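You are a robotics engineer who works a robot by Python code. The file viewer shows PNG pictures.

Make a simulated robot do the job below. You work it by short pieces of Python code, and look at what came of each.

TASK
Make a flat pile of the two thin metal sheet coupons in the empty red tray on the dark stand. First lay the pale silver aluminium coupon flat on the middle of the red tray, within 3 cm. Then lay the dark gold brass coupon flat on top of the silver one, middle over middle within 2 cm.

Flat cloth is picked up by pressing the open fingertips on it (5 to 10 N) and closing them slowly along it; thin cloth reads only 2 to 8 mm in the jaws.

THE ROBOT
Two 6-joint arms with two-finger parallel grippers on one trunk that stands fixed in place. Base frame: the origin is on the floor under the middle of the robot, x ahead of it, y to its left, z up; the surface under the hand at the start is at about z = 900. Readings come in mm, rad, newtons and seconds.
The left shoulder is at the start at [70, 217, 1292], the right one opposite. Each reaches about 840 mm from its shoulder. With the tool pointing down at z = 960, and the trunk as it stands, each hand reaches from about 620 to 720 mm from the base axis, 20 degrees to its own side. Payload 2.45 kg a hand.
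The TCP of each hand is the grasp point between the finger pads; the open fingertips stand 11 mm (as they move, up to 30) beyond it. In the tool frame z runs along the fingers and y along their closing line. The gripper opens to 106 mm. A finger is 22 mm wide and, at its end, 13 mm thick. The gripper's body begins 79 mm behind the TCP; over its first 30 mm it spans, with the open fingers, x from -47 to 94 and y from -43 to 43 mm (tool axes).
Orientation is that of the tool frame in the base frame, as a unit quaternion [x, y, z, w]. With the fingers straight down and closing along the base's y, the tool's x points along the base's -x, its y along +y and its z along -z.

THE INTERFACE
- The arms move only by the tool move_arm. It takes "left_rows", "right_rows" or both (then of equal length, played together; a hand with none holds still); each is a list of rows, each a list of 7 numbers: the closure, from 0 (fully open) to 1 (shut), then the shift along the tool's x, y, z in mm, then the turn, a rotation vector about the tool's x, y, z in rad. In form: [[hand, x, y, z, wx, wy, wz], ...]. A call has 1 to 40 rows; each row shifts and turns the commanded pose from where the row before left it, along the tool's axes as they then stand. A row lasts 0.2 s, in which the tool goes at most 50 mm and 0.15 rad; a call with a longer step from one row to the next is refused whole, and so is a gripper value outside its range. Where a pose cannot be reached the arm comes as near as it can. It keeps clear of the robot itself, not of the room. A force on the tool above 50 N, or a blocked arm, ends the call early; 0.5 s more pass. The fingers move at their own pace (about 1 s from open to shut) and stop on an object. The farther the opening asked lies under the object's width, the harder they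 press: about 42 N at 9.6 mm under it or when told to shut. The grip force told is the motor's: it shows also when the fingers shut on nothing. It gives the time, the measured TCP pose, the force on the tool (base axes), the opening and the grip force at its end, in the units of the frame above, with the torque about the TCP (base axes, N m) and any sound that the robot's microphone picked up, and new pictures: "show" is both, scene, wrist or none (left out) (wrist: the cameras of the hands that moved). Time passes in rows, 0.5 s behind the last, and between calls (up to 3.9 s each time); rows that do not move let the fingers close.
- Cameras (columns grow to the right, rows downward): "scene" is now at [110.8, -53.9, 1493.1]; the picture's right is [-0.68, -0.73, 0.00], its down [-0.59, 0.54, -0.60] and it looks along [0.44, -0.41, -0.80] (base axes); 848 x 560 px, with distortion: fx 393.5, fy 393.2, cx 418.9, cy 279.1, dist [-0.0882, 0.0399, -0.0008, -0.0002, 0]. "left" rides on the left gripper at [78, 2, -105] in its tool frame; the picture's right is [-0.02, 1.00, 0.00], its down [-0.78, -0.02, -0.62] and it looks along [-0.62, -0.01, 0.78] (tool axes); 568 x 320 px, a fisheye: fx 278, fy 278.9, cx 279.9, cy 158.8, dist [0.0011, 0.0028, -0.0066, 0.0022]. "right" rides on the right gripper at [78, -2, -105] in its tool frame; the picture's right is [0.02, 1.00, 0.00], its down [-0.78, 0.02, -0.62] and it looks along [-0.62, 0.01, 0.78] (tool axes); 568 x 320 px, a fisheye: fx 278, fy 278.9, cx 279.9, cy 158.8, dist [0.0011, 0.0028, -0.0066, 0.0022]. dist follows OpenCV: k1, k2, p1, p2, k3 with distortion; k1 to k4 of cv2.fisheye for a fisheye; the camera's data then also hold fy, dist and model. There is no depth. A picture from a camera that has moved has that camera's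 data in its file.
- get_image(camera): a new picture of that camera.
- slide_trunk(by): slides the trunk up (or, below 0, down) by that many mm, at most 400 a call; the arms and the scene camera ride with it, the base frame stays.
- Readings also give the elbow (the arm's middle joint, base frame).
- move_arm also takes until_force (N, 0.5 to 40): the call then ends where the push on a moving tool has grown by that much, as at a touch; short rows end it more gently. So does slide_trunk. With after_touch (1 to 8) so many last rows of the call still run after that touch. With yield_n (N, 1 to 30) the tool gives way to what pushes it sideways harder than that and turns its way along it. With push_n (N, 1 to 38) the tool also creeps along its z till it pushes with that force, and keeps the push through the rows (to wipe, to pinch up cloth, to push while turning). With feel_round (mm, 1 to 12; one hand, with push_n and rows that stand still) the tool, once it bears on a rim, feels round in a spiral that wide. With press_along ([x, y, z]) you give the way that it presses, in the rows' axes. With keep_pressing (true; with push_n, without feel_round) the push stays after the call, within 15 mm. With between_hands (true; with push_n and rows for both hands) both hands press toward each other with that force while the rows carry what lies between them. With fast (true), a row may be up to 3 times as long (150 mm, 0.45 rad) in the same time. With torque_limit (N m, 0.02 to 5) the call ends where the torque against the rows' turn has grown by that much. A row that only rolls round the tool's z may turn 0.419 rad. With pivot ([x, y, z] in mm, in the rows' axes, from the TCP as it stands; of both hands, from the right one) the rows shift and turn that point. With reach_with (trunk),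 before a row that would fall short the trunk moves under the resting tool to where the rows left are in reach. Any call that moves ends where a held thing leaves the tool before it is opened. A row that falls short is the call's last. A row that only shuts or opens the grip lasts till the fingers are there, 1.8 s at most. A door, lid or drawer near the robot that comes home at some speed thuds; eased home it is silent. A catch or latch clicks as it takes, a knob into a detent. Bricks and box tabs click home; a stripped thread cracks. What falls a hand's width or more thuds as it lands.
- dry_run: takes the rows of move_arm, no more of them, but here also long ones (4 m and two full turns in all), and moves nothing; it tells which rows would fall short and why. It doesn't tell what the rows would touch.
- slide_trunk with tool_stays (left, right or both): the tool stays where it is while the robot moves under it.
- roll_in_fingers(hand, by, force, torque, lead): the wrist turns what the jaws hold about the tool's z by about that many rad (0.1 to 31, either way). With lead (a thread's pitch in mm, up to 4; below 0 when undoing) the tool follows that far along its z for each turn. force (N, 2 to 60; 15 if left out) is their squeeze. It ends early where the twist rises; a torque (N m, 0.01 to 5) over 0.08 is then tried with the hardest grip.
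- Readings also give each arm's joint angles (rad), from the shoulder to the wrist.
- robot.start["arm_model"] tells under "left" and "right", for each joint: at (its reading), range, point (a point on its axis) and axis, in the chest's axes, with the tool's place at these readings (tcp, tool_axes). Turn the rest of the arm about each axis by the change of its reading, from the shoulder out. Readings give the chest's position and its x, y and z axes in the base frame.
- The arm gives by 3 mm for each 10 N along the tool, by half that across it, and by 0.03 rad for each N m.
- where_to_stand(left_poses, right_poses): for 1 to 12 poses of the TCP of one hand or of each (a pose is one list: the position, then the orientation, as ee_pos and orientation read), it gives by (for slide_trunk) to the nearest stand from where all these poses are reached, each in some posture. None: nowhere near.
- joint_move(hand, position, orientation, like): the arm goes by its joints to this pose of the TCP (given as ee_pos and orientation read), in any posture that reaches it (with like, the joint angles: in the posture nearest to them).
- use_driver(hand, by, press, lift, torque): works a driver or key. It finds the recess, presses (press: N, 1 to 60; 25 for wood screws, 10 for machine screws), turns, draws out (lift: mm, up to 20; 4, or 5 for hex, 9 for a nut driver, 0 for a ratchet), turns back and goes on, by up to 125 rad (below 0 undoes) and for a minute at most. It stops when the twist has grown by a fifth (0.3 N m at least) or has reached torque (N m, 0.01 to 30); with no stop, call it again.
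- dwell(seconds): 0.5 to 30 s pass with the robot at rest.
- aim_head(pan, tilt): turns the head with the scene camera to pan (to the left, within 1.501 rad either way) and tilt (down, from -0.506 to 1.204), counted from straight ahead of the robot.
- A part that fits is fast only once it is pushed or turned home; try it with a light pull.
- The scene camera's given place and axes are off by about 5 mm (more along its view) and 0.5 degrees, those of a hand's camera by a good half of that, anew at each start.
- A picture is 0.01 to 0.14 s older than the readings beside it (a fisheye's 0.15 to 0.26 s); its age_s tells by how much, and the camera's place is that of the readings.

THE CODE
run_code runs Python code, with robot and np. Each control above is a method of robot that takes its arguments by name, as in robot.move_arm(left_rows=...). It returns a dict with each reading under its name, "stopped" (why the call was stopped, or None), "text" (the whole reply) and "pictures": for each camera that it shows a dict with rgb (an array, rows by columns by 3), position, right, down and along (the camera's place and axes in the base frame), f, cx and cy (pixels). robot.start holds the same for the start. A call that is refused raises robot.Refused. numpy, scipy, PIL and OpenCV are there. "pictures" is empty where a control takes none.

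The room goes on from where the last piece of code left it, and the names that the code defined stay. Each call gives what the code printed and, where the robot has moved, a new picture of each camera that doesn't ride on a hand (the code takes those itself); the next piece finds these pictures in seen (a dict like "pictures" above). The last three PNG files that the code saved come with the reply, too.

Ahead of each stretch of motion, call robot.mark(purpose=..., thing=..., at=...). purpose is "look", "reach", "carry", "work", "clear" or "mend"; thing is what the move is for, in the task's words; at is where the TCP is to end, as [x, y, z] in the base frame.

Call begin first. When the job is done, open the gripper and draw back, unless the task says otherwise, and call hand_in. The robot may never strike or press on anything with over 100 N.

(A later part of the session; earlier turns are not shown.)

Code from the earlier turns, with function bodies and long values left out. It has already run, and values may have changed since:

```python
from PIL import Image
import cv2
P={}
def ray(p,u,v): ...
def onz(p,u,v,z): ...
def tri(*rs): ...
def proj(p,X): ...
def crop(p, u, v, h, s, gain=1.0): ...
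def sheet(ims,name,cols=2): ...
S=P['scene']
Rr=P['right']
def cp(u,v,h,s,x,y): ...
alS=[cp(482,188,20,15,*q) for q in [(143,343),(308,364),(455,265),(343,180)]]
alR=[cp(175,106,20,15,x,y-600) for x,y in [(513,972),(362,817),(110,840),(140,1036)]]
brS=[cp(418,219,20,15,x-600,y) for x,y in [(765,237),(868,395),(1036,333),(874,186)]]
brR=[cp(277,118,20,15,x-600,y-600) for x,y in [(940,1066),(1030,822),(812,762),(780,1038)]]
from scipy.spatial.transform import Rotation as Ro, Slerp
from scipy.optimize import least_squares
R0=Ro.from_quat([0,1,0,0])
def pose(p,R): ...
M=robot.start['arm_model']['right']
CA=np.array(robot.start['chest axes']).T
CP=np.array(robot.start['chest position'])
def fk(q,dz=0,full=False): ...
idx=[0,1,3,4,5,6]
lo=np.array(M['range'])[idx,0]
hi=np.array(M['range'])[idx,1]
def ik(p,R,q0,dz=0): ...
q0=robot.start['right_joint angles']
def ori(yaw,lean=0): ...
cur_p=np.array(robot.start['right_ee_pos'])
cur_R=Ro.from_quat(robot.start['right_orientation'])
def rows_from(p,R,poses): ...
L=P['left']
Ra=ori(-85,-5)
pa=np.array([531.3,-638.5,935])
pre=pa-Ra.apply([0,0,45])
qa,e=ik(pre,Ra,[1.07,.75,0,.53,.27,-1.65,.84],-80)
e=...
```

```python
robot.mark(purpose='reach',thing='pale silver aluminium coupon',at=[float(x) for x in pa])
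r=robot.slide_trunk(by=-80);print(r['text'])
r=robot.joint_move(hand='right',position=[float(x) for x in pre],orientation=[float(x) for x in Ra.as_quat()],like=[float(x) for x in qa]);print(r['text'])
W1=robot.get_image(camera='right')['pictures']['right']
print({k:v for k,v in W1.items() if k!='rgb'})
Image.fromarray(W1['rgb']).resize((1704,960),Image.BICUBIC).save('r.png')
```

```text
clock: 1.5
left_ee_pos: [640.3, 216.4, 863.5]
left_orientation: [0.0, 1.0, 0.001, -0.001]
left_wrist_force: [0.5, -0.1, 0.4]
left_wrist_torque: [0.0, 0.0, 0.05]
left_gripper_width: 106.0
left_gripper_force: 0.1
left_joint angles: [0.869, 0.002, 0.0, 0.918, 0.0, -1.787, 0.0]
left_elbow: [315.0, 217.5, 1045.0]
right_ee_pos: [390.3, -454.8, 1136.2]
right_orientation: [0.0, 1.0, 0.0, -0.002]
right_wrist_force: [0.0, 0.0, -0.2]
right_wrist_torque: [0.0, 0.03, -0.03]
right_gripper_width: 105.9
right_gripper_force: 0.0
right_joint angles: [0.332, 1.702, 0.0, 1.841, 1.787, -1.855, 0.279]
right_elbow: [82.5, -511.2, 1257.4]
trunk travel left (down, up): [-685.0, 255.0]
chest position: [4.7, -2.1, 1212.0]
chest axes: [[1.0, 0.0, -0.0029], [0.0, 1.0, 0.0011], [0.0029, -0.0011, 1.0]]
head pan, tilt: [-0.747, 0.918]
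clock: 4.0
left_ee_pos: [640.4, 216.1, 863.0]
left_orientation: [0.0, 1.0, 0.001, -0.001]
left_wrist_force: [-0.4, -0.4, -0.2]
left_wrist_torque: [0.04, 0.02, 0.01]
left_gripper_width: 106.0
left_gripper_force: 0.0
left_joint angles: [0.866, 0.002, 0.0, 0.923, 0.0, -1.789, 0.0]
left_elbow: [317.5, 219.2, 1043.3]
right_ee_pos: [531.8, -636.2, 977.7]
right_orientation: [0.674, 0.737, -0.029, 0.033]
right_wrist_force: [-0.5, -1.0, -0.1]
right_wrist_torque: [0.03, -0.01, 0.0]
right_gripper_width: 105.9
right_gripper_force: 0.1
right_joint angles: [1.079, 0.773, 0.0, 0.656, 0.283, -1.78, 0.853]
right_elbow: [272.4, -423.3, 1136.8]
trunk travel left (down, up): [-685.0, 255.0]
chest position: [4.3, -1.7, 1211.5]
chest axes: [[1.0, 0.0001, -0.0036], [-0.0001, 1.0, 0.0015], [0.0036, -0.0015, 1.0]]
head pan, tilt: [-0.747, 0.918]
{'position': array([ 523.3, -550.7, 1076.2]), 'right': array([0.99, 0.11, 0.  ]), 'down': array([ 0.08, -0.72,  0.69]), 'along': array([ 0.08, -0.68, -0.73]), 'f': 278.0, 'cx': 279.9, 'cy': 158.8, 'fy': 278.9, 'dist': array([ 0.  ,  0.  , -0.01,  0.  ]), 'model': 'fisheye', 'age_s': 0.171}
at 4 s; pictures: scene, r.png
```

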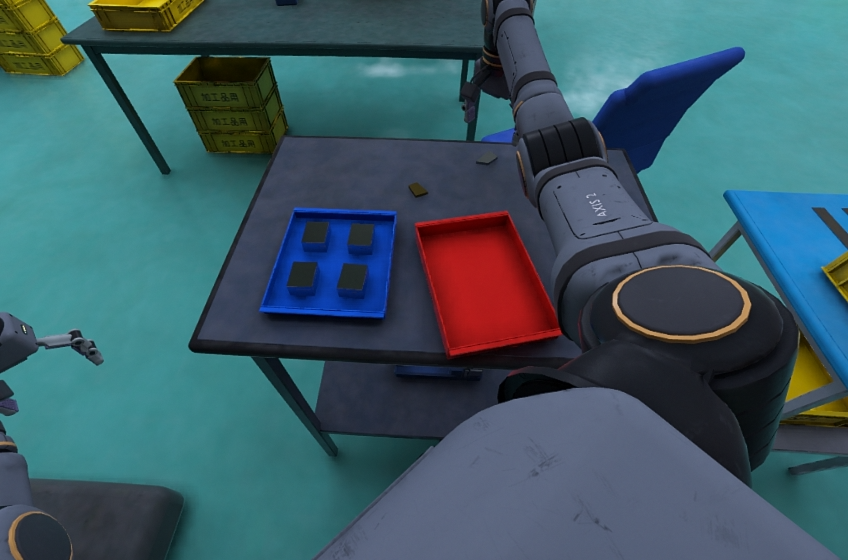

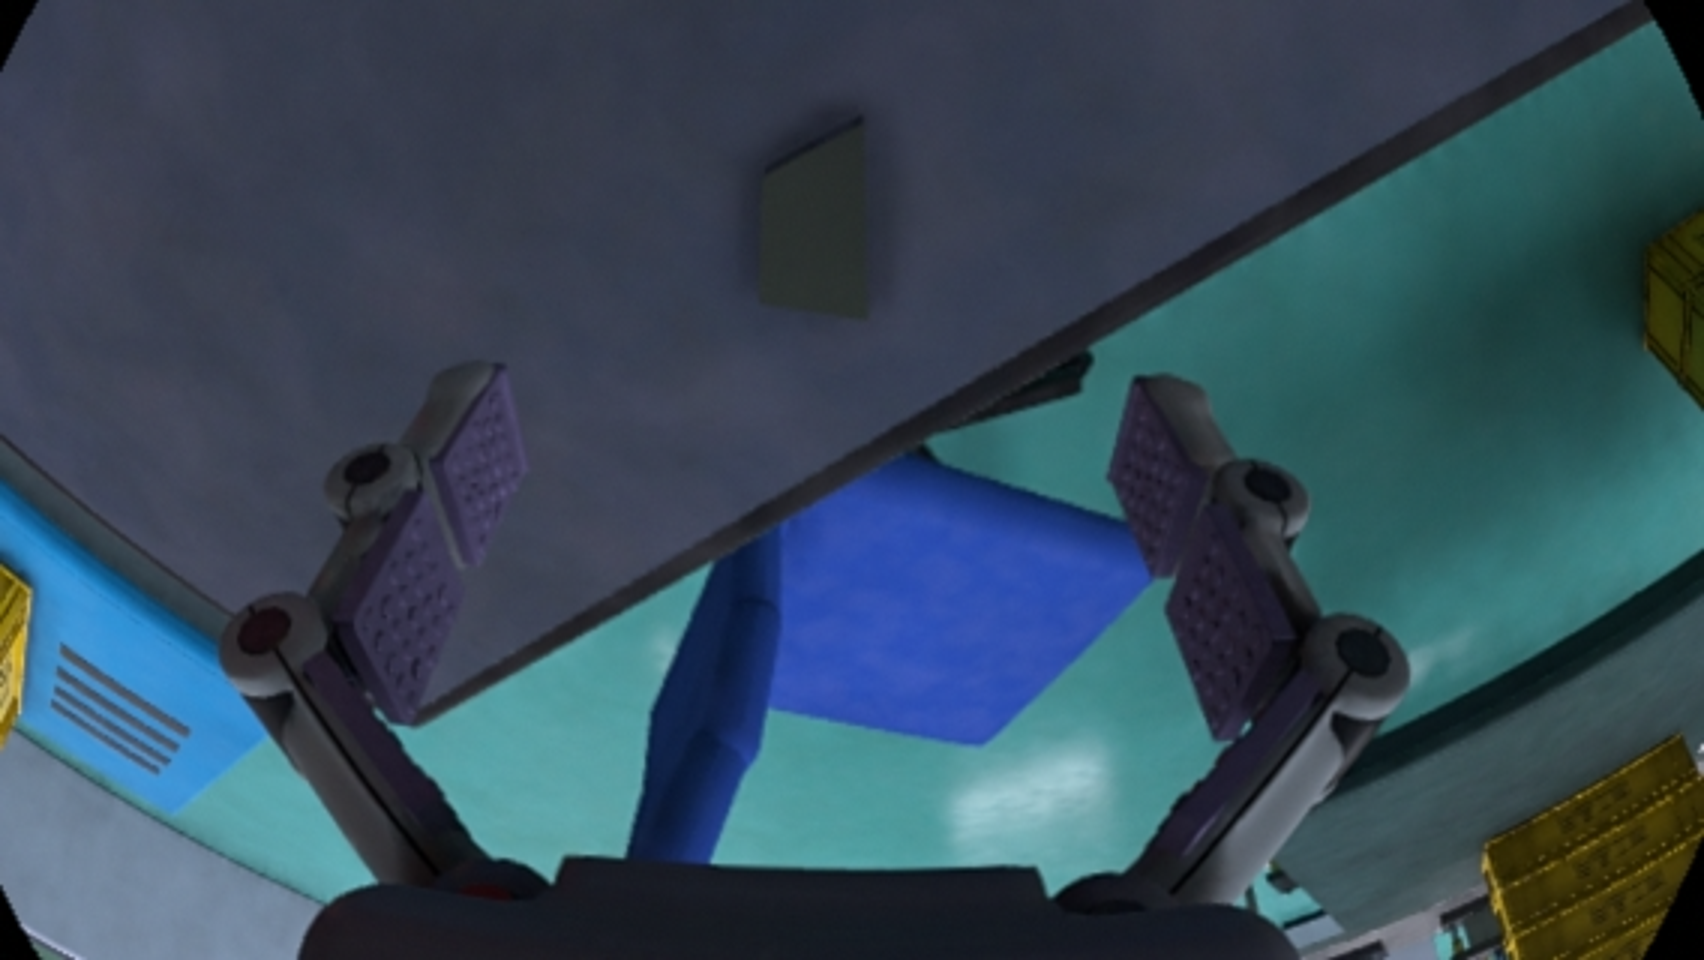

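```python
def avg(cam,n=6):
    ps=[robot.get_image(camera=cam)['pictures'][cam] for _ in range(n)]
    p=dict(ps[-1]);p['rgb']=np.mean([x['rgb'].astype(float) for x in ps],0);return p
W1=avg('right');S1=avg('scene')
crop(W1,272,73,45,10,2.5).save('c.png')
sheet([crop(W1,160,150,45,8,2.5),crop(W1,388,155,45,8,2.5)],'d.png')
alW=[(x/3-.5,y/3-.5) for x,y in [(862,122),(765,177),(759,303),(869,319)]]
for a,b,c in zip(alW,alR,alS):
    print(tri(ray(W1,*a),ray(Rr,*b)),tri(ray(W1,*a),ray(S,*c)),onz(W1,*a,904))
```

```text
(array([ 533.52, -605.7 ,  919.33]), [1.3, 1.3]) (array([ 533.71, -604.56,  918.34]), [0.1, 0.1]) [ 534.57 -609.55  904.  ]
(array([ 515.53, -622.14,  914.47]), [1.8, 1.8]) (array([ 515.23, -619.7 ,  916.97]), [0.7, 0.7]) [ 514.99 -624.65  904.  ]
(array([ 516.54, -653.56,  914.78]), [2.2, 2.2]) (array([ 515.35, -651.73,  916.97]), [1.9, 1.9]) [ 515.65 -657.71  904.  ]
(array([ 542.04, -654.87,  915.23]), [2.2, 2.2]) (array([ 540.  , -653.37,  917.51]), [2.4, 2.4]) [ 542.6  -659.43  904.  ]
at 4 s; pictures: c.png, d.png
```

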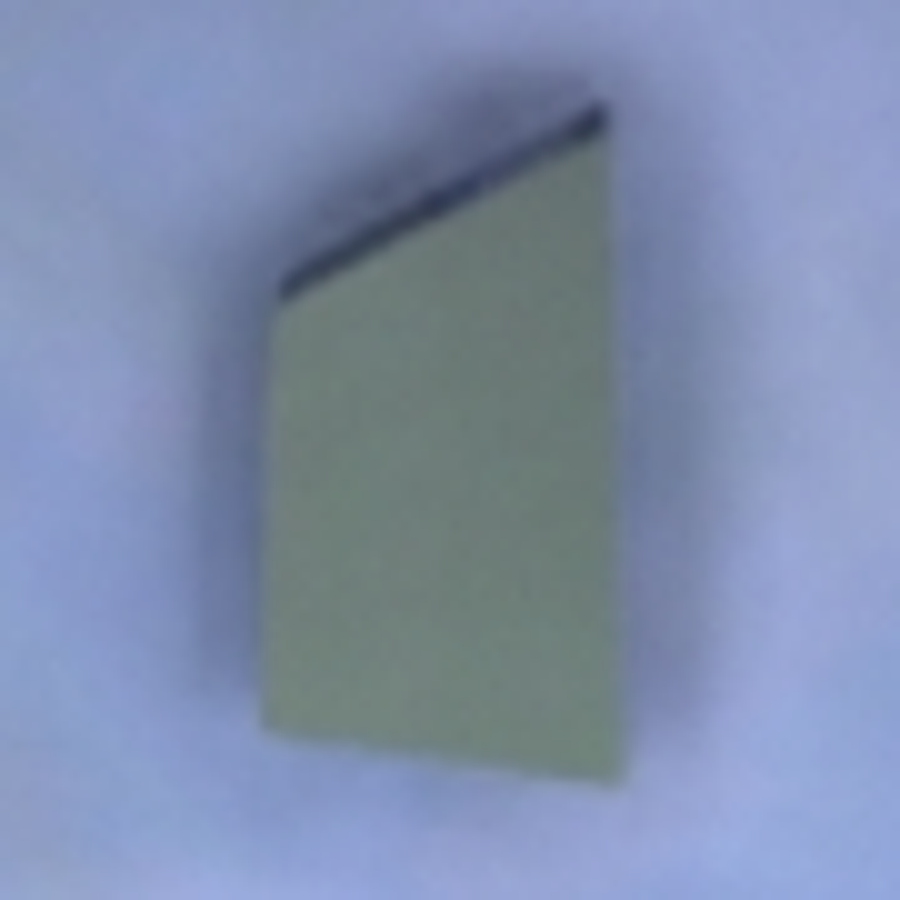

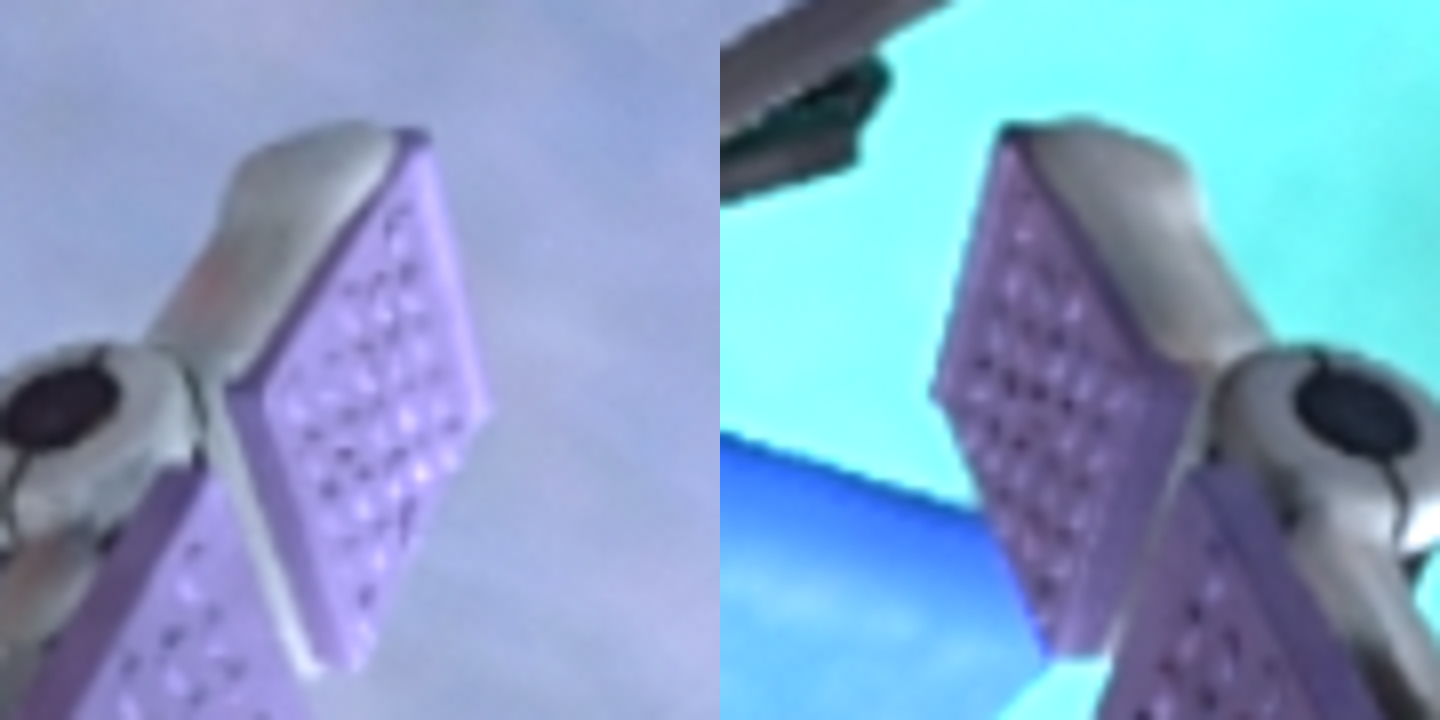

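```python
def tp(r): return np.array(r['right_ee_pos']),Ro.from_quat(r['right_orientation'])
p1,R1=tp(r)
tips=[cp(160,150,45,8,430,135),cp(160,150,45,8,495,410),cp(388,155,45,8,1000-720,130),cp(388,155,45,8,930-720,395)]
for t,y in zip(tips,[-53,-53,53,53]):
    o,d=ray(W1,*t);o=R1.inv().apply(o-p1);d=R1.inv().apply(d)
    print(o,o+d*(y-o[1])/d[1],o+d*(11-o[2])/d[2])
print(R0.inv().apply(Rr['position']-cur_p))
alW=[cp(272,73,45,10,*q) for q in [(609,132),(277,308),(257,730),(626,785)]]
sheet([crop(S1,487,159,20,15,1.8),crop(S1,418,189,20,15,1.8)],'c.png')
crop(S1,487,283,80,8).save('d.png')
```

```text
[  76.94   -0.67 -105.66] [ 11.2  -53.     4.59] [  7.38 -56.04  11.  ]
[  76.94   -0.67 -105.66] [ -9.87 -53.     4.68] [-14.85 -56.    11.  ]
[  76.94   -0.67 -105.66] [ 4.31 53.   15.35] [ 6.92 51.07 11.  ]
[  76.94   -0.67 -105.66] [-18.24  53.    15.55] [-14.66  50.98  11.  ]
[  77.7   -1.  -106.8]
at 4 s; pictures: c.png, d.png
```

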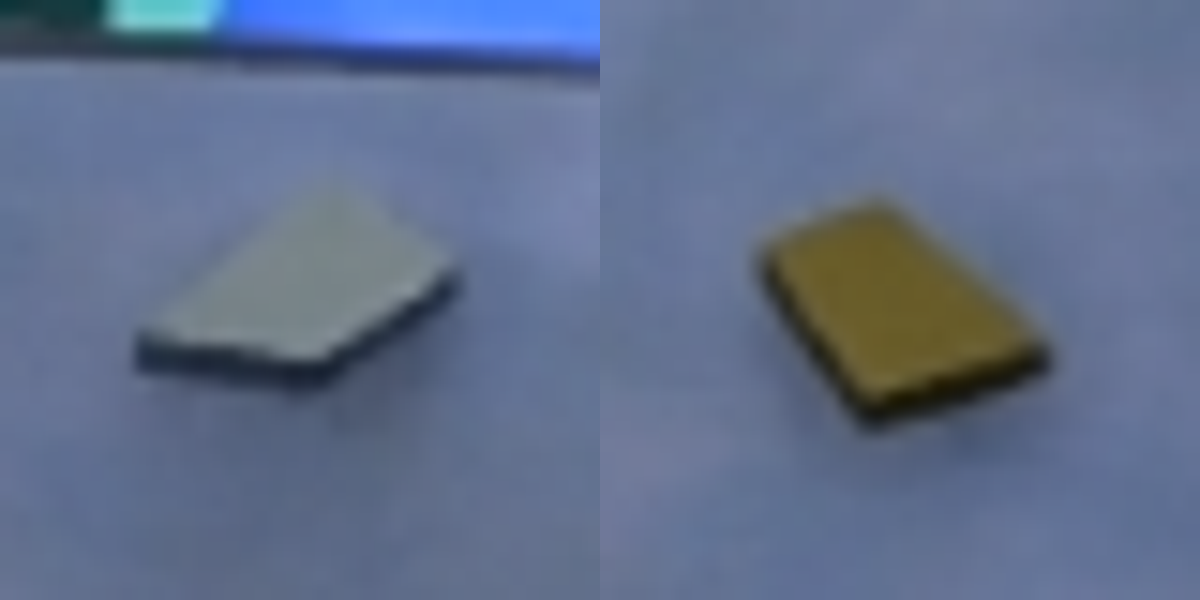

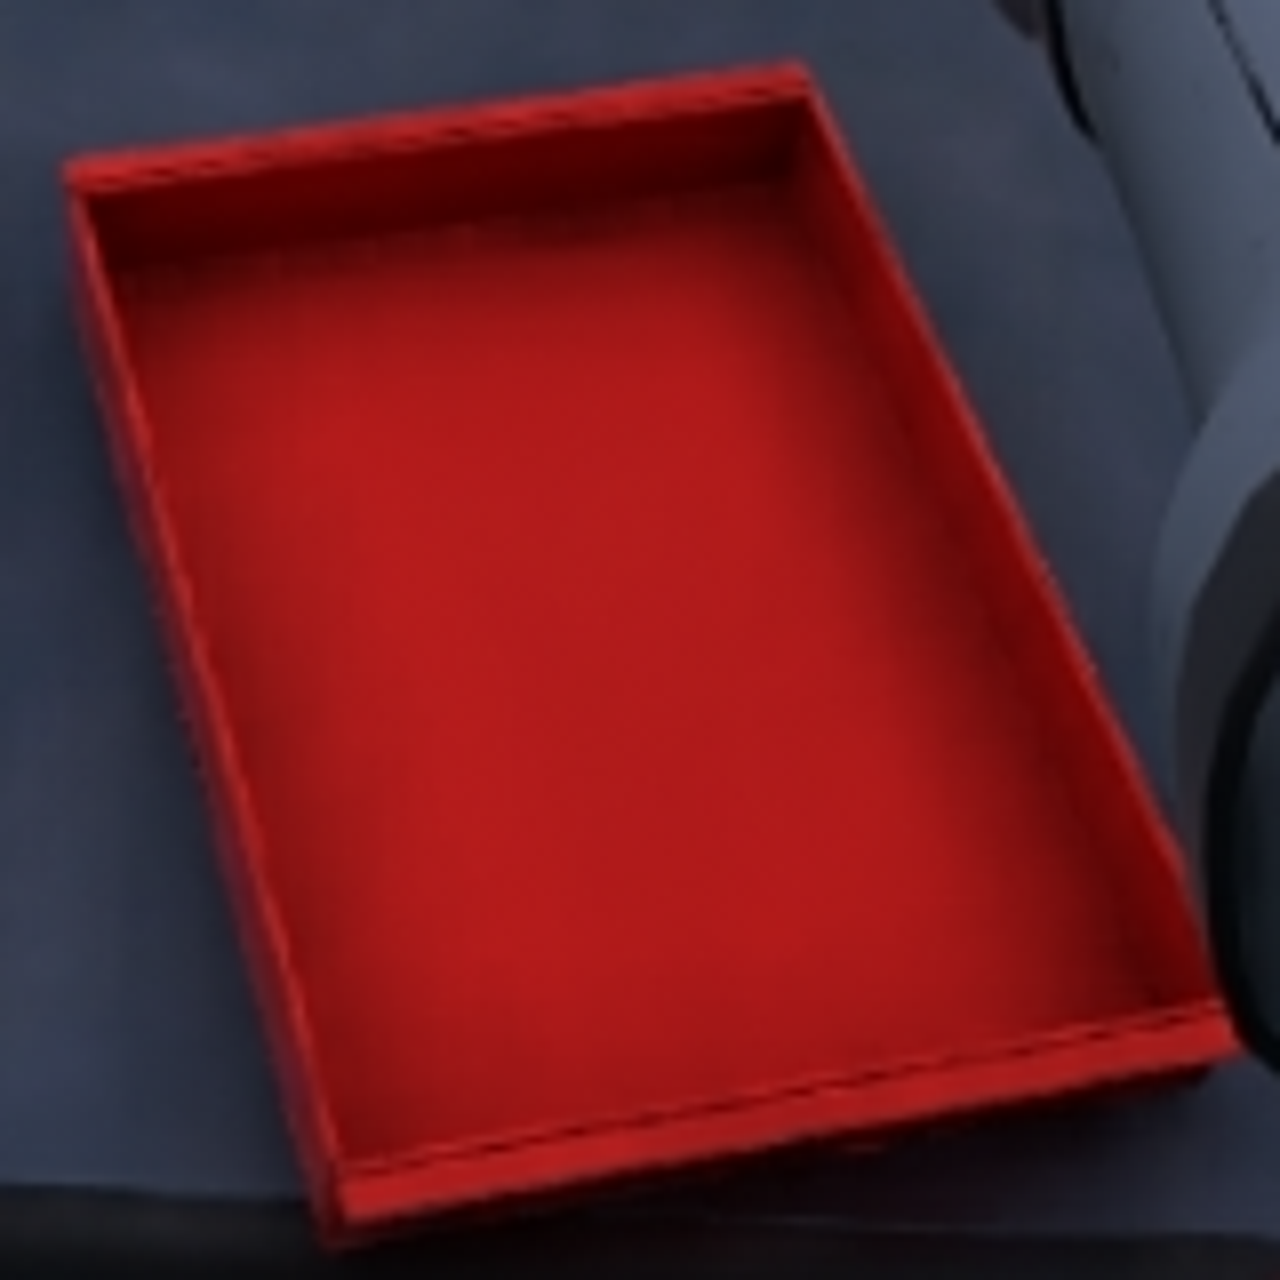

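```python
alS1=[cp(487,159,20,15,*q) for q in [(133,333),(322,362),(466,257),(338,172)]]
brS1=[cp(418,189,20,15,x-600,y) for x,y in [(755,245),(868,405),(1053,340),(877,193)]]
trS1=[cp(487,283,80,8,*q) for q in [(60,163),(805,57),(1248,1052),(345,1222)]]
trS=[cp(482,310,80,6,*q) for q in [(75,140),(588,63),(886,765),(262,890)]]
trR=[cp(314,40,80,6,1548-960,728),(234.3,21)]
def corr(p,e):
    A=np.stack([p['right'],p['down'],p['along']],1)
    B=A@Ro.from_rotvec(e[3:6]).as_matrix()
    q=dict(p);q['position']=p['position']+A@e[:3];q['right'],q['down'],q['along']=B.T
    return q
obs=[('s',S,'al',alS),('s',S1,'al',alS1),('w',Rr,'al',alR),('w',W1,'al',alW),('s',S,'br',brS),('s',S1,'br',brS1),('w',Rr,'br',brR),('s',S,'tr',trS),('s',S1,'tr',trS1),('w',Rr,'tr',trR)]
def unpack(x):
    return {'s':x[:6],'w':x[6:12]},{'al':np.c_[x[14:22].reshape(4,2),[x[12]]*4],'br':np.c_[x[22:30].reshape(4,2),[x[12]]*4],'tr':np.c_[x[30:38].reshape(4,2),[x[13]]*4]}
zprior=None
def res(x):
    E,X=unpack(x);o=[]
    for c,p,n,uv in obs:
        o+=list(((proj(corr(p,E[c]),X[n][:len(uv)])-np.array(uv))/0.6).ravel())
    T=R1.apply([[11,-53,11],[-11,-53,11],[11,53,11],[-11,53,11]])+p1
    o+=list(((proj(corr(W1,E['w']),T)-np.array(tips))/2).ravel())
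    o+=list(x[:3]/4)+list(x[3:6]/0.007)+list(x[6:9]/2.5)+list(x[9:12]/0.004)
    if zprior: o.append((x[12]-zprior)/1.0)
    return np.array(o)
x0=np.r_[np.zeros(12),912,937,np.array([onz(S,*q,912)[:2] for q in alS+brS]).ravel(),np.array([onz(S,*q,937)[:2] for q in trS]).ravel()]
s=least_squares(res,x0,x_scale='jac');E,X=unpack(s.x)
print(s.cost,E['s'][:3],E['s'][3:]*57.3,E['w'][:3],E['w'][3:]*57.3);print(X)
def cen(Q):
    x,y=Q[:,0],Q[:,1];c=x*np.roll(y,-1)-np.roll(x,-1)*y
    return np.array([((x+np.roll(x,-1))*c).sum(),((y+np.roll(y,-1))*c).sum()])/(3*c.sum())
for n in X:
    D=np.roll(X[n],-1,0)-X[n]
    print(n,cen(X[n]),np.linalg.norm(D,axis=1),np.degrees(np.arctan2(D[:,1],D[:,0])))
```

```text
15.479286869887236 [-2.05  2.55 -3.29] [-0.51 -0.09 -0.28] [ 1.78 -2.54  0.24] [0.12 0.32 0.17]
{'al': array([[ 537.73, -606.99,  903.12],
       [ 517.5 , -621.73,  903.12],
       [ 518.34, -654.69,  903.12],
       [ 545.05, -656.61,  903.12]]), 'br': array([[ 575.05, -448.46,  903.12],
       [ 541.96, -438.62,  903.12],
       [ 534.8 , -463.98,  903.12],
       [ 571.9 , -467.23,  903.12]]), 'tr': array([[ 470.54, -370.72,  928.44],
       [ 382.44, -515.03,  928.44],
       [ 166.89, -381.41,  928.44],
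       [ 253.21, -238.82,  928.44]])}
al [ 530.57 -635.46] [25.03 32.97 26.78 50.16] [-143.93  -88.54   -4.12   98.39]
br [ 554.97 -454.52] [34.52 26.35 37.24 19.04] [ 163.45 -105.77   -5.01   80.47]
tr [ 318.54 -376.62] [169.07 253.6  166.68 254.22] [-121.4   148.21   58.81  -31.25]
at 4 s; pictures: none, as the robot has not moved
```

```python
def smooth(n):
    t=np.arange(1,n+1)/n; return t*t*(3-2*t)
def line(p,R,p2,R2,g,n):
    sl=Slerp([0,1],Ro.concatenate([R,R2]))
    return [(g,p+(np.array(p2)-p)*s,sl(min(s,1))) for s in smooth(n)]
Ra=ori(-85,-3); tipA=np.array([530.0,-633.5,900]); pa=tipA-Ra.apply([0,0,29])
print(pa,ik(pa,Ra,qa,-80))
p,R=tp(r)
rows=rows_from(p,R,line(p,R,pa+[0,0,14],Ra,0.64,5))
d=robot.dry_run(right_rows=rows+[[0.64,0,0,20,0,0,0]]);print(d['text'])
if 'fall short' not in d['text'] or 'no row' in d['text'].lower():
    robot.mark(purpose='reach',thing='pale silver aluminium coupon',at=[float(x) for x in pa])
    r=robot.move_arm(right_rows=rows)
    def brief(r): print({k:v for k,v in r.items() if k.startswith('right') or k in('stopped','clock','chest position') or 'sound' in k})
    brief(r)
    W2=avg('right');im=np.clip(W2['rgb']*2,0,255).astype(np.uint8)
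    im=cv2.resize(im,None,fx=3,fy=3,interpolation=cv2.INTER_CUBIC)
    for u,v in proj(corr(W2,E['w']),X['al']): cv2.circle(im,(int(u*3+1.5),int(v*3+1.5)),3,(255,0,0),-1)
    Image.fromarray(im).save('r.png')
```

```text
[ 529.87 -631.99  928.96] (array([ 1.07,  0.75,  0.  ,  0.52,  0.3 , -1.66,  0.84]), np.float64(3.481456068552469e-14))
every row is in reach
{'stopped': None, 'clock': 5.6, 'right_ee_pos': [530.5, -633.2, 942.2], 'right_orientation': [0.675, 0.738, -0.017, 0.017], 'right_wrist_force': [0.0, -0.2, 0.0], 'right_wrist_torque': [0.01, -0.01, 0.03], 'right_gripper_width': 38.0, 'right_gripper_force': 0.1, 'right_joint angles': [1.063, 0.764, 0.0, 0.571, 0.311, -1.716, 0.843], 'right_elbow': [269.3, -422.5, 1134.2], "right joints allow a turn about the tool's z of": [2.094, -3.84], 'chest position': [4.7, -1.6, 1211.5]}
at 6 s; pictures: scene, r.png
```

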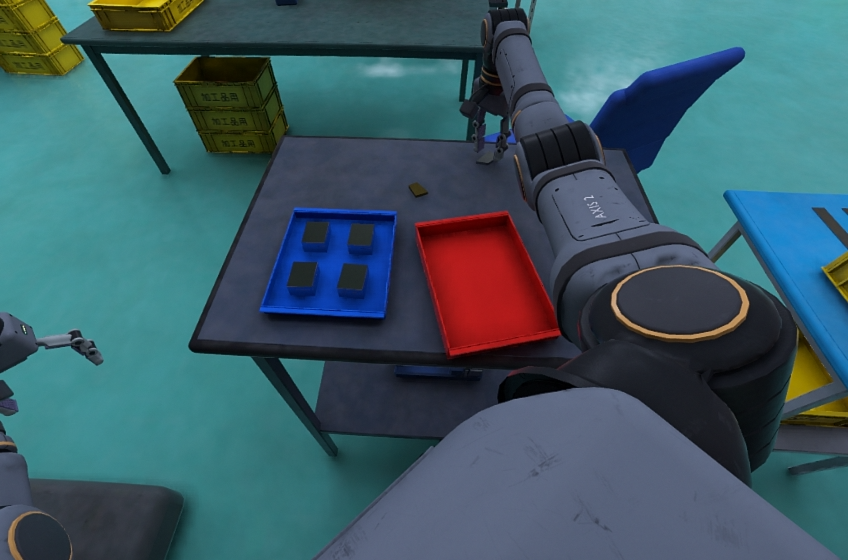

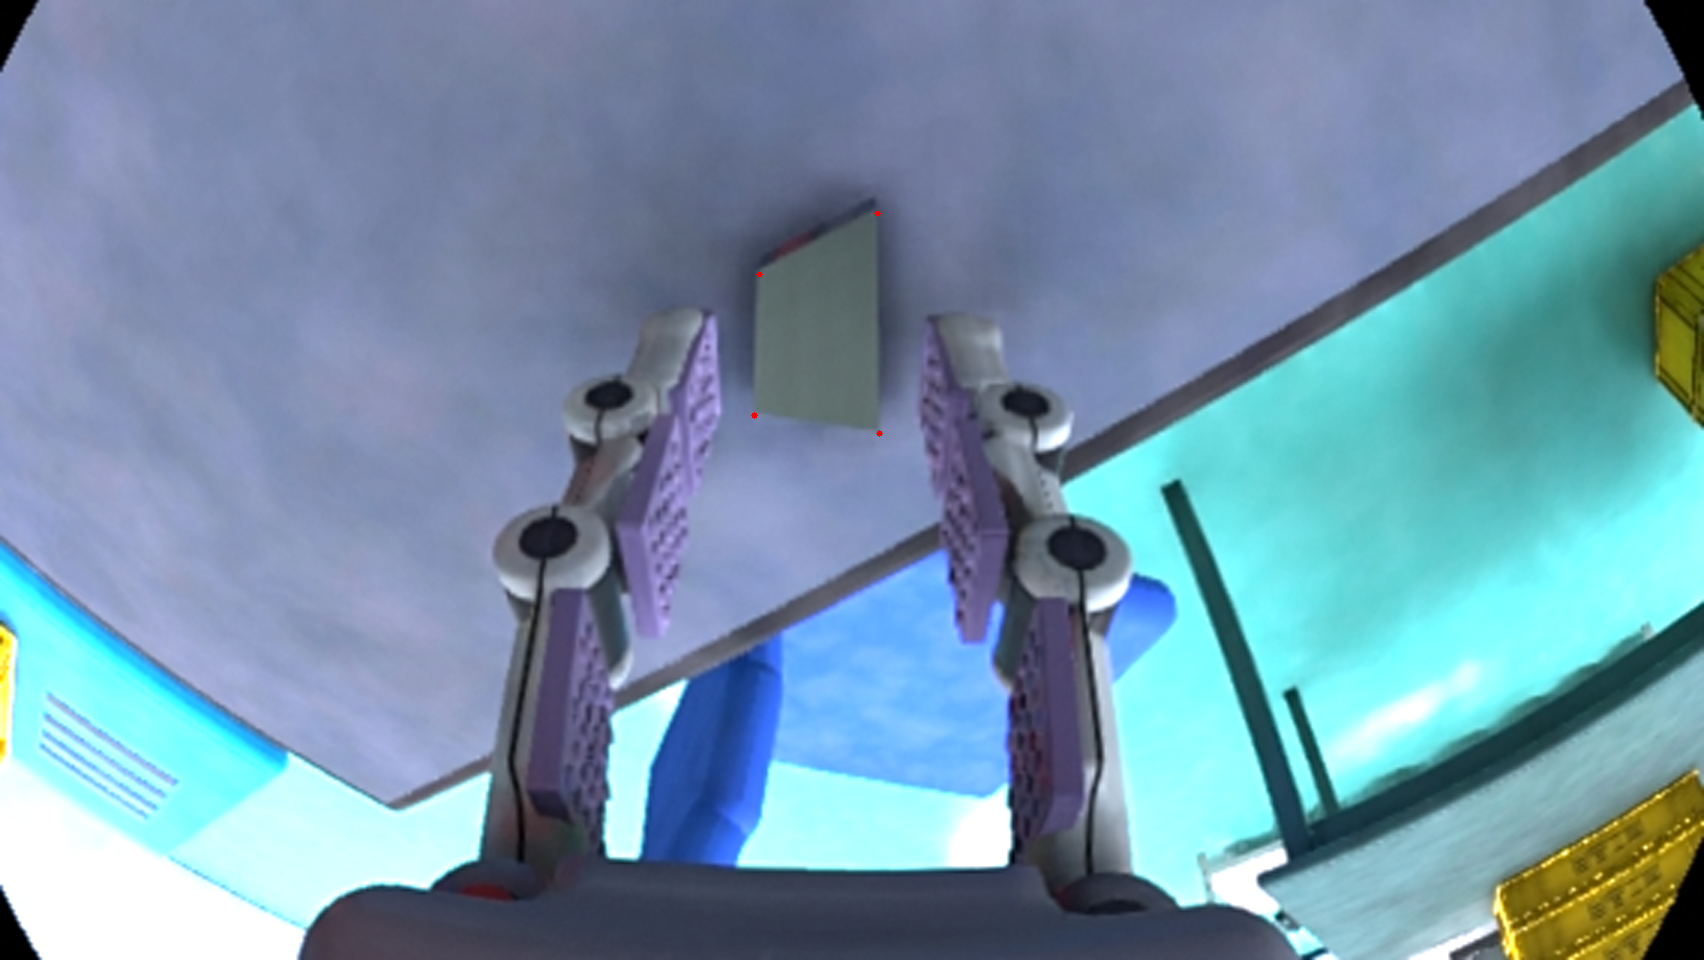

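```python
p,R=tp(r)
def vrows(R,g,steps): return [[g]+[float(x) for x in R.inv().apply(s)]+[0,0,0] for s in steps]
rows=vrows(R,0.64,[[-0.3,0.3,-3]]*3+[[0,0,-1]]*12)
r=robot.move_arm(right_rows=rows,until_force=2.5);print(r['text'])
def wshow(name='r.png',g=2):
    W=avg('right',4);im=np.clip(W['rgb']*g,0,255).astype(np.uint8)
    Image.fromarray(im).resize((1704,960),Image.BICUBIC).save(name);return W
W3=wshow()
```

```text
clock: 8.1
left_ee_pos: [640.4, 215.6, 863.4]
left_orientation: [0.0, 1.0, 0.001, -0.001]
left_wrist_force: [-0.5, 0.2, 0.1]
left_wrist_torque: [0.0, -0.02, 0.01]
left_gripper_width: 106.0
left_gripper_force: 0.1
left_joint angles: [0.867, 0.002, 0.0, 0.922, 0.0, -1.787, 0.0]
left_elbow: [317.5, 219.2, 1043.3]
right_ee_pos: [530.7, -632.4, 930.8]
right_orientation: [0.675, 0.738, -0.017, 0.017]
right_wrist_force: [0.3, 0.4, -0.4]
right_wrist_torque: [0.01, 0.0, -0.03]
right_gripper_width: 38.0
right_gripper_force: 0.2
right_joint angles: [1.028, 0.763, 0.0, 0.581, 0.332, -1.696, 0.852]
right_elbow: [270.0, -422.2, 1125.9]
right joints allow a turn about the tool's z of: [2.094, -3.84]
trunk travel left (down, up): [-684.0, 256.0]
chest position: [4.6, -1.6, 1211.5]
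chest axes: [[1.0, 0.0, -0.0038], [0.0, 1.0, 0.0014], [0.0038, -0.0014, 1.0]]
head pan, tilt: [-0.747, 0.918]
stopped in row 10 (right hand): the force on the tool changed by as much as was asked; the commanded pose now lies on the row's line, as far along as the tool got
at 8 s; pictures: scene, r.png
```

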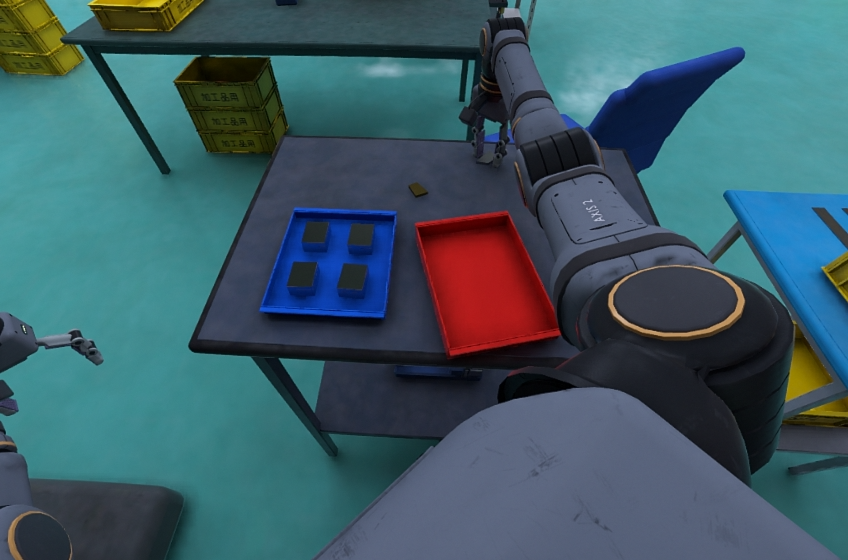

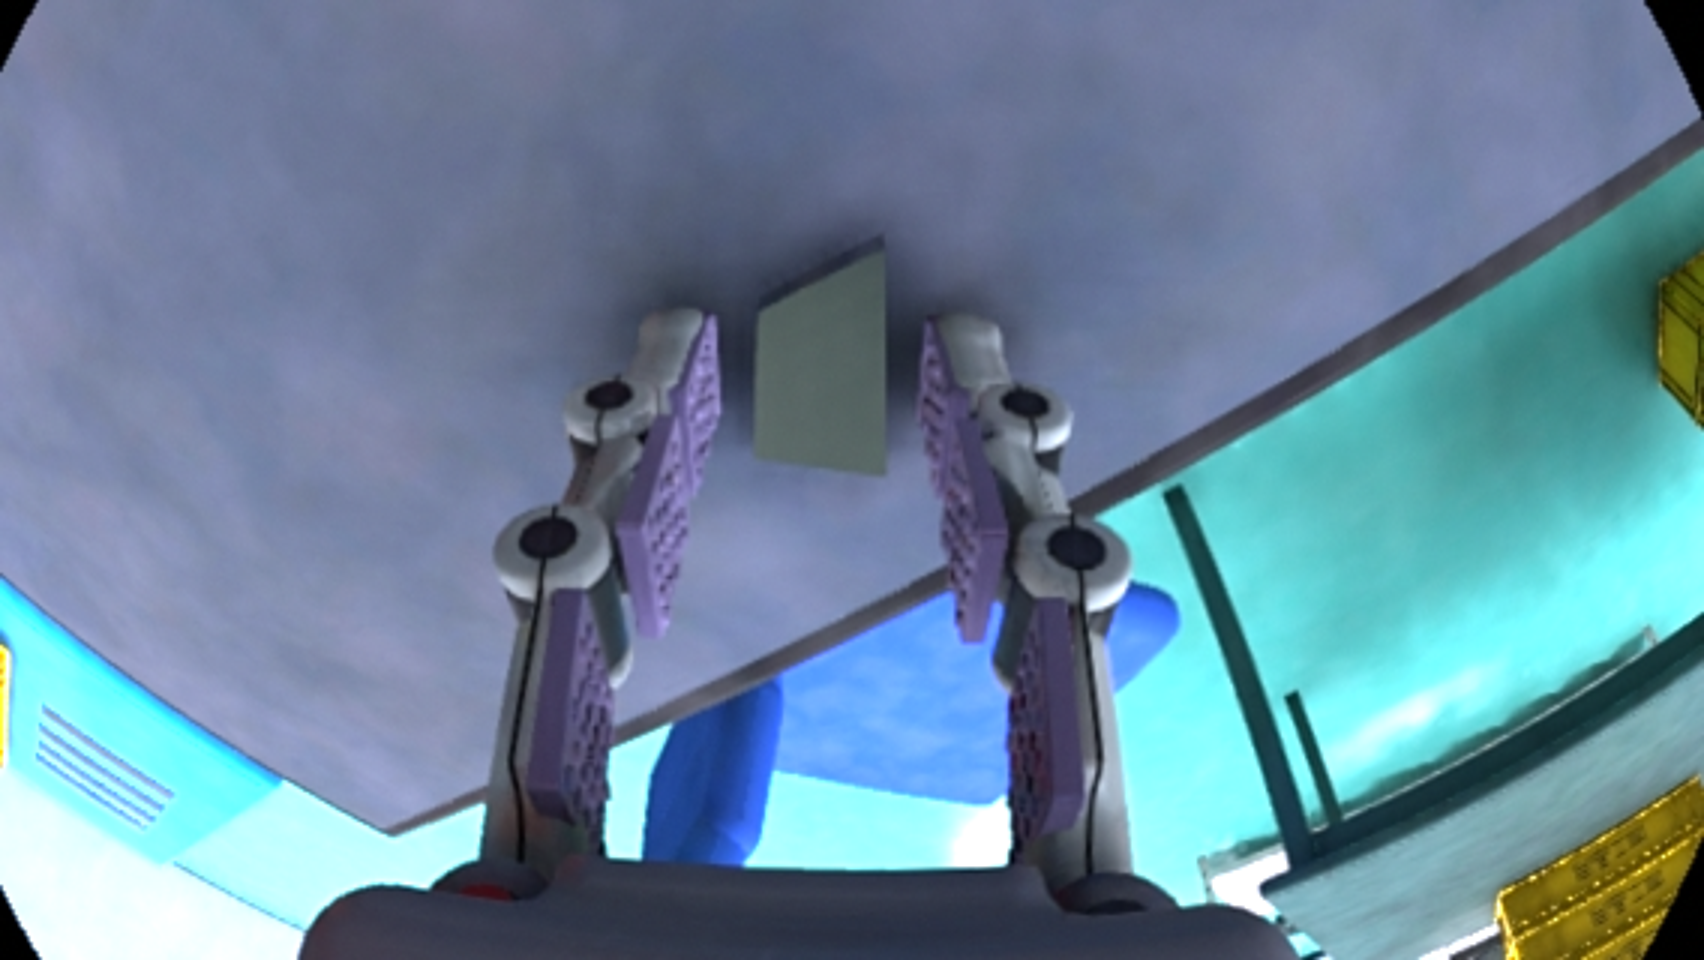

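```python
r=robot.move_arm(right_rows=[[0.74,0,0,0,0,0,0],[0.84,0,0,0,0,0,0]]);brief(r)
W4=wshow()
```

```text
{'stopped': None, 'clock': 9.3, 'right_ee_pos': [530.2, -632.2, 930.8], 'right_orientation': [0.675, 0.738, -0.016, 0.017], 'right_wrist_force': [0.4, 0.5, 0.9], 'right_mean force': [0.14, -0.12, 1.37], 'right_wrist_torque': [0.01, -0.07, -0.06], 'right_gripper_width': 25.3, 'right_gripper_force': 27.8, 'right_joint angles': [1.037, 0.761, 0.0, 0.569, 0.326, -1.693, 0.848], 'right_elbow': [270.8, -422.1, 1127.3], "right joints allow a turn about the tool's z of": [2.094, -3.84], 'chest position': [4.4, -1.4, 1211.5]}
at 9 s; pictures: scene, r.png
```

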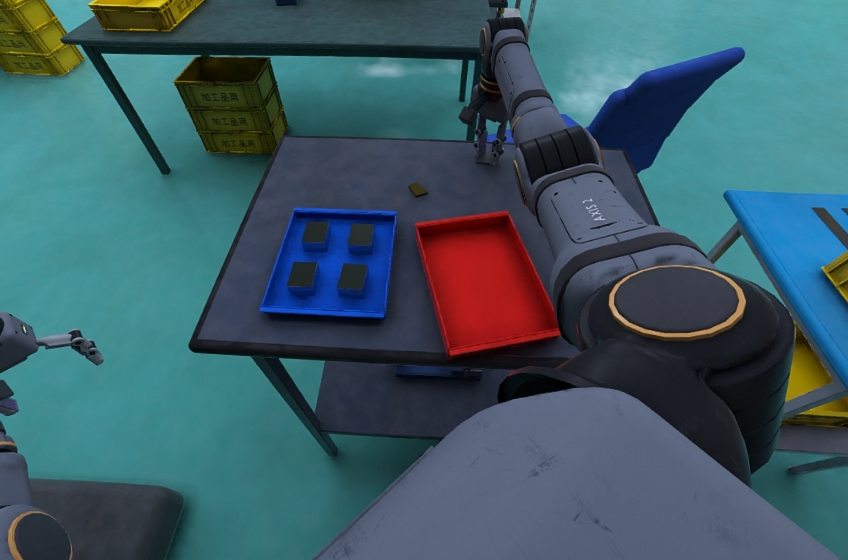

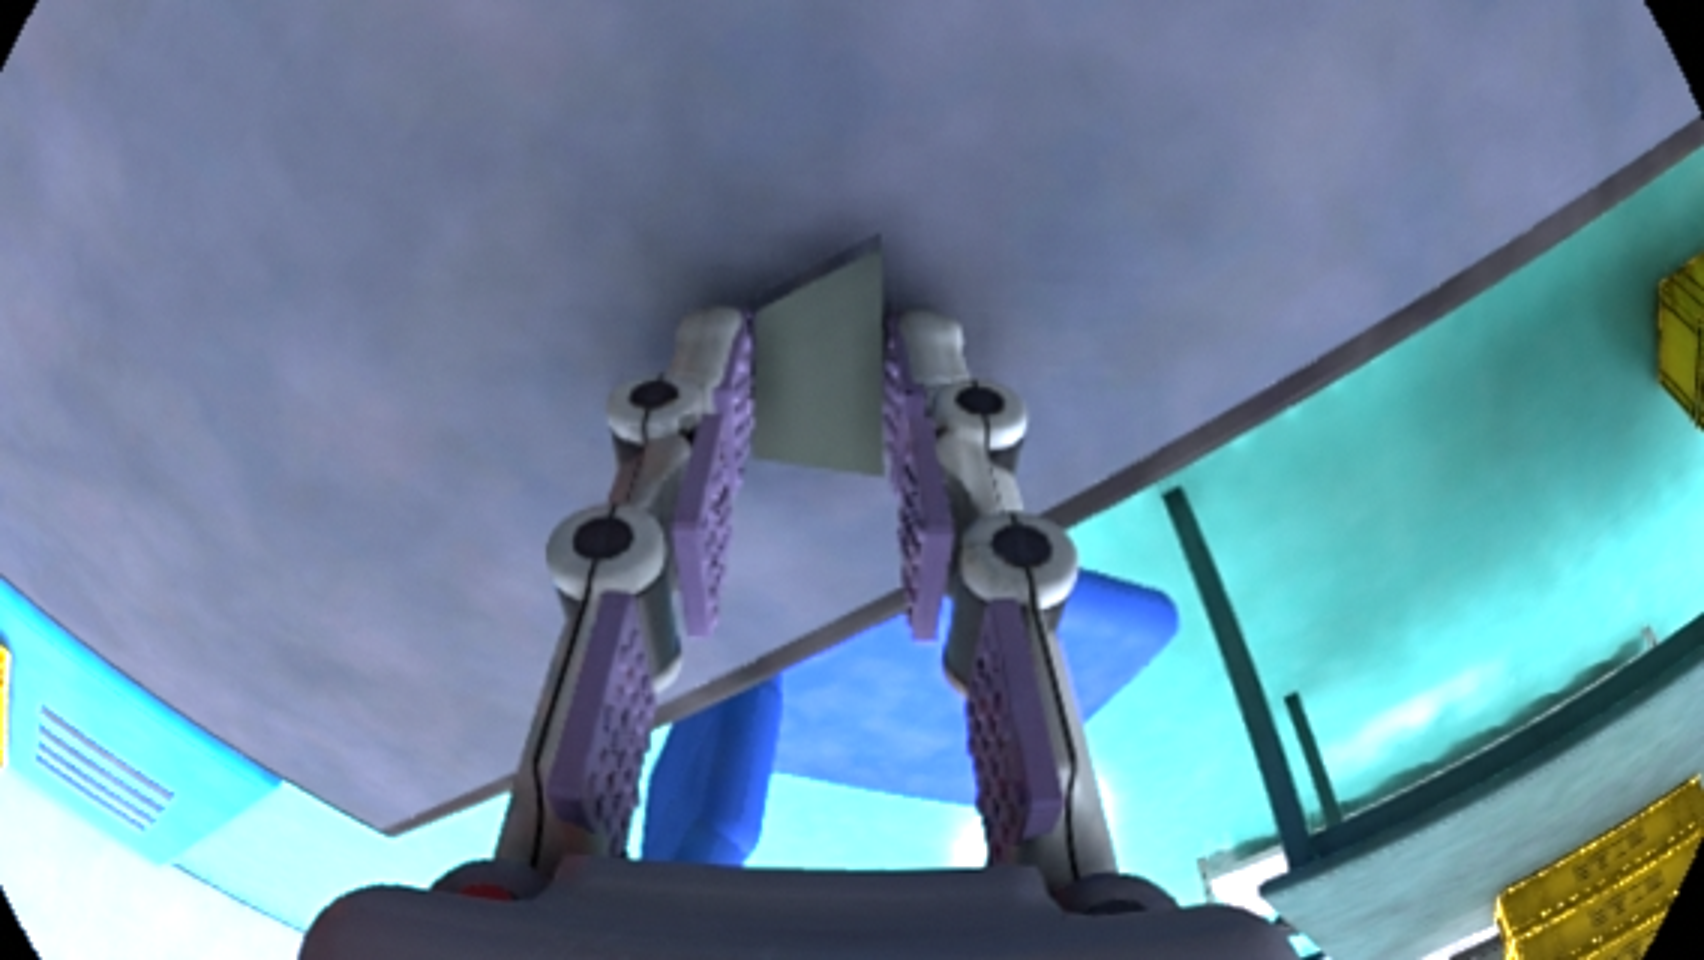

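```python
pg,Rg=tp(r)
offA=Rg.inv().apply(np.r_[cen(X['al']),900]-pg); offA[1]=0.0; print(offA)
trayC=np.r_[cen(X['tr']),903]
Rt=ori(-31.5,-2.7); pt=trayC-Rt.apply(offA);print(pt)
q=np.array(r['right_joint angles']);ok=True
for g,pp,RR in line(pg+[0,0,200],Rg,pt+[0,0,15],Rt,0.84,14):
    q,e=ik(pp,RR,q,120);print(pp,q,round(e,1)); ok&=e<0.5
print(ik([555,-454.5,930],ori(-11),[.6,.5,0,.8,.4,-1.5,0],120))
if ok:
    robot.mark(purpose='carry',thing='pale silver aluminium coupon',at=[float(x) for x in pt])
    r=robot.slide_trunk(by=200);brief(r)
    W5=wshow()
```

```text
[-1.84  0.   30.92]
[ 315.73 -374.9   933.8 ]
[ 527.07 -628.45 1128.15] [ 1.02  0.76  0.    0.58  0.34 -1.69  0.84] 0.0
[ 518.32 -617.95 1120.72] [ 0.88  0.79  0.    0.75  0.44 -1.74  0.87] 0.0
[ 504.88 -601.82 1109.31] [ 0.7   0.83  0.    0.95  0.57 -1.77  0.91] 0.0
[ 487.68 -581.19 1094.72] [ 0.52  0.88  0.    1.13  0.71 -1.76  0.95] 0.0
[ 467.67 -557.19 1077.74] [ 0.33  0.94  0.    1.31  0.85 -1.72  0.99] 0.0
[ 445.79 -530.93 1059.17] [ 0.14  1.02  0.    1.47  0.97 -1.64  1.03] 0.0
[ 422.97 -503.55 1039.8 ] [-0.04  1.1   0.    1.62  1.06 -1.53  1.06] 0.0
[ 400.14 -476.17 1020.43] [-0.21  1.17  0.    1.74  1.1  -1.41  1.08] 0.0
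[ 378.26 -449.92 1001.86] [-0.34  1.22  0.    1.84  1.1  -1.31  1.09] 0.0
[ 358.25 -425.91  984.88] [-0.43  1.22  0.    1.92  1.05 -1.26  1.09] 0.0
[ 341.06 -405.28  970.29] [-0.49  1.18  0.    1.98  0.98 -1.25  1.06] 0.0
[ 327.61 -389.16  958.88] [-0.52  1.11  0.    2.01  0.91 -1.26  1.03] 0.0
[ 318.86 -378.65  951.45] [-0.54  1.06  0.    2.04  0.85 -1.27  0.99] 0.0
[ 315.73 -374.9   948.8 ] [-0.54  1.04  0.    2.04  0.83 -1.28  0.98] 0.0
(array([ 0.66,  0.44,  0.  ,  0.72,  0.34, -1.44, -0.14]), np.float64(1.2077657548122775e-11))
{'stopped': None, 'clock': 12.5, 'right_ee_pos': [531.0, -633.7, 1130.0], 'right_orientation': [0.675, 0.738, -0.017, 0.017], 'right_wrist_force': [-0.8, 0.0, -0.4], 'right_wrist_torque': [0.0, 0.01, 0.02], 'right_gripper_width': 25.3, 'right_gripper_force': 28.0, 'right_joint angles': [1.037, 0.761, 0.0, 0.571, 0.326, -1.695, 0.848], 'right_elbow': [271.8, -422.0, 1327.4], 'chest position': [5.7, -1.7, 1409.8]}
at 13 s; pictures: scene, r.png
```

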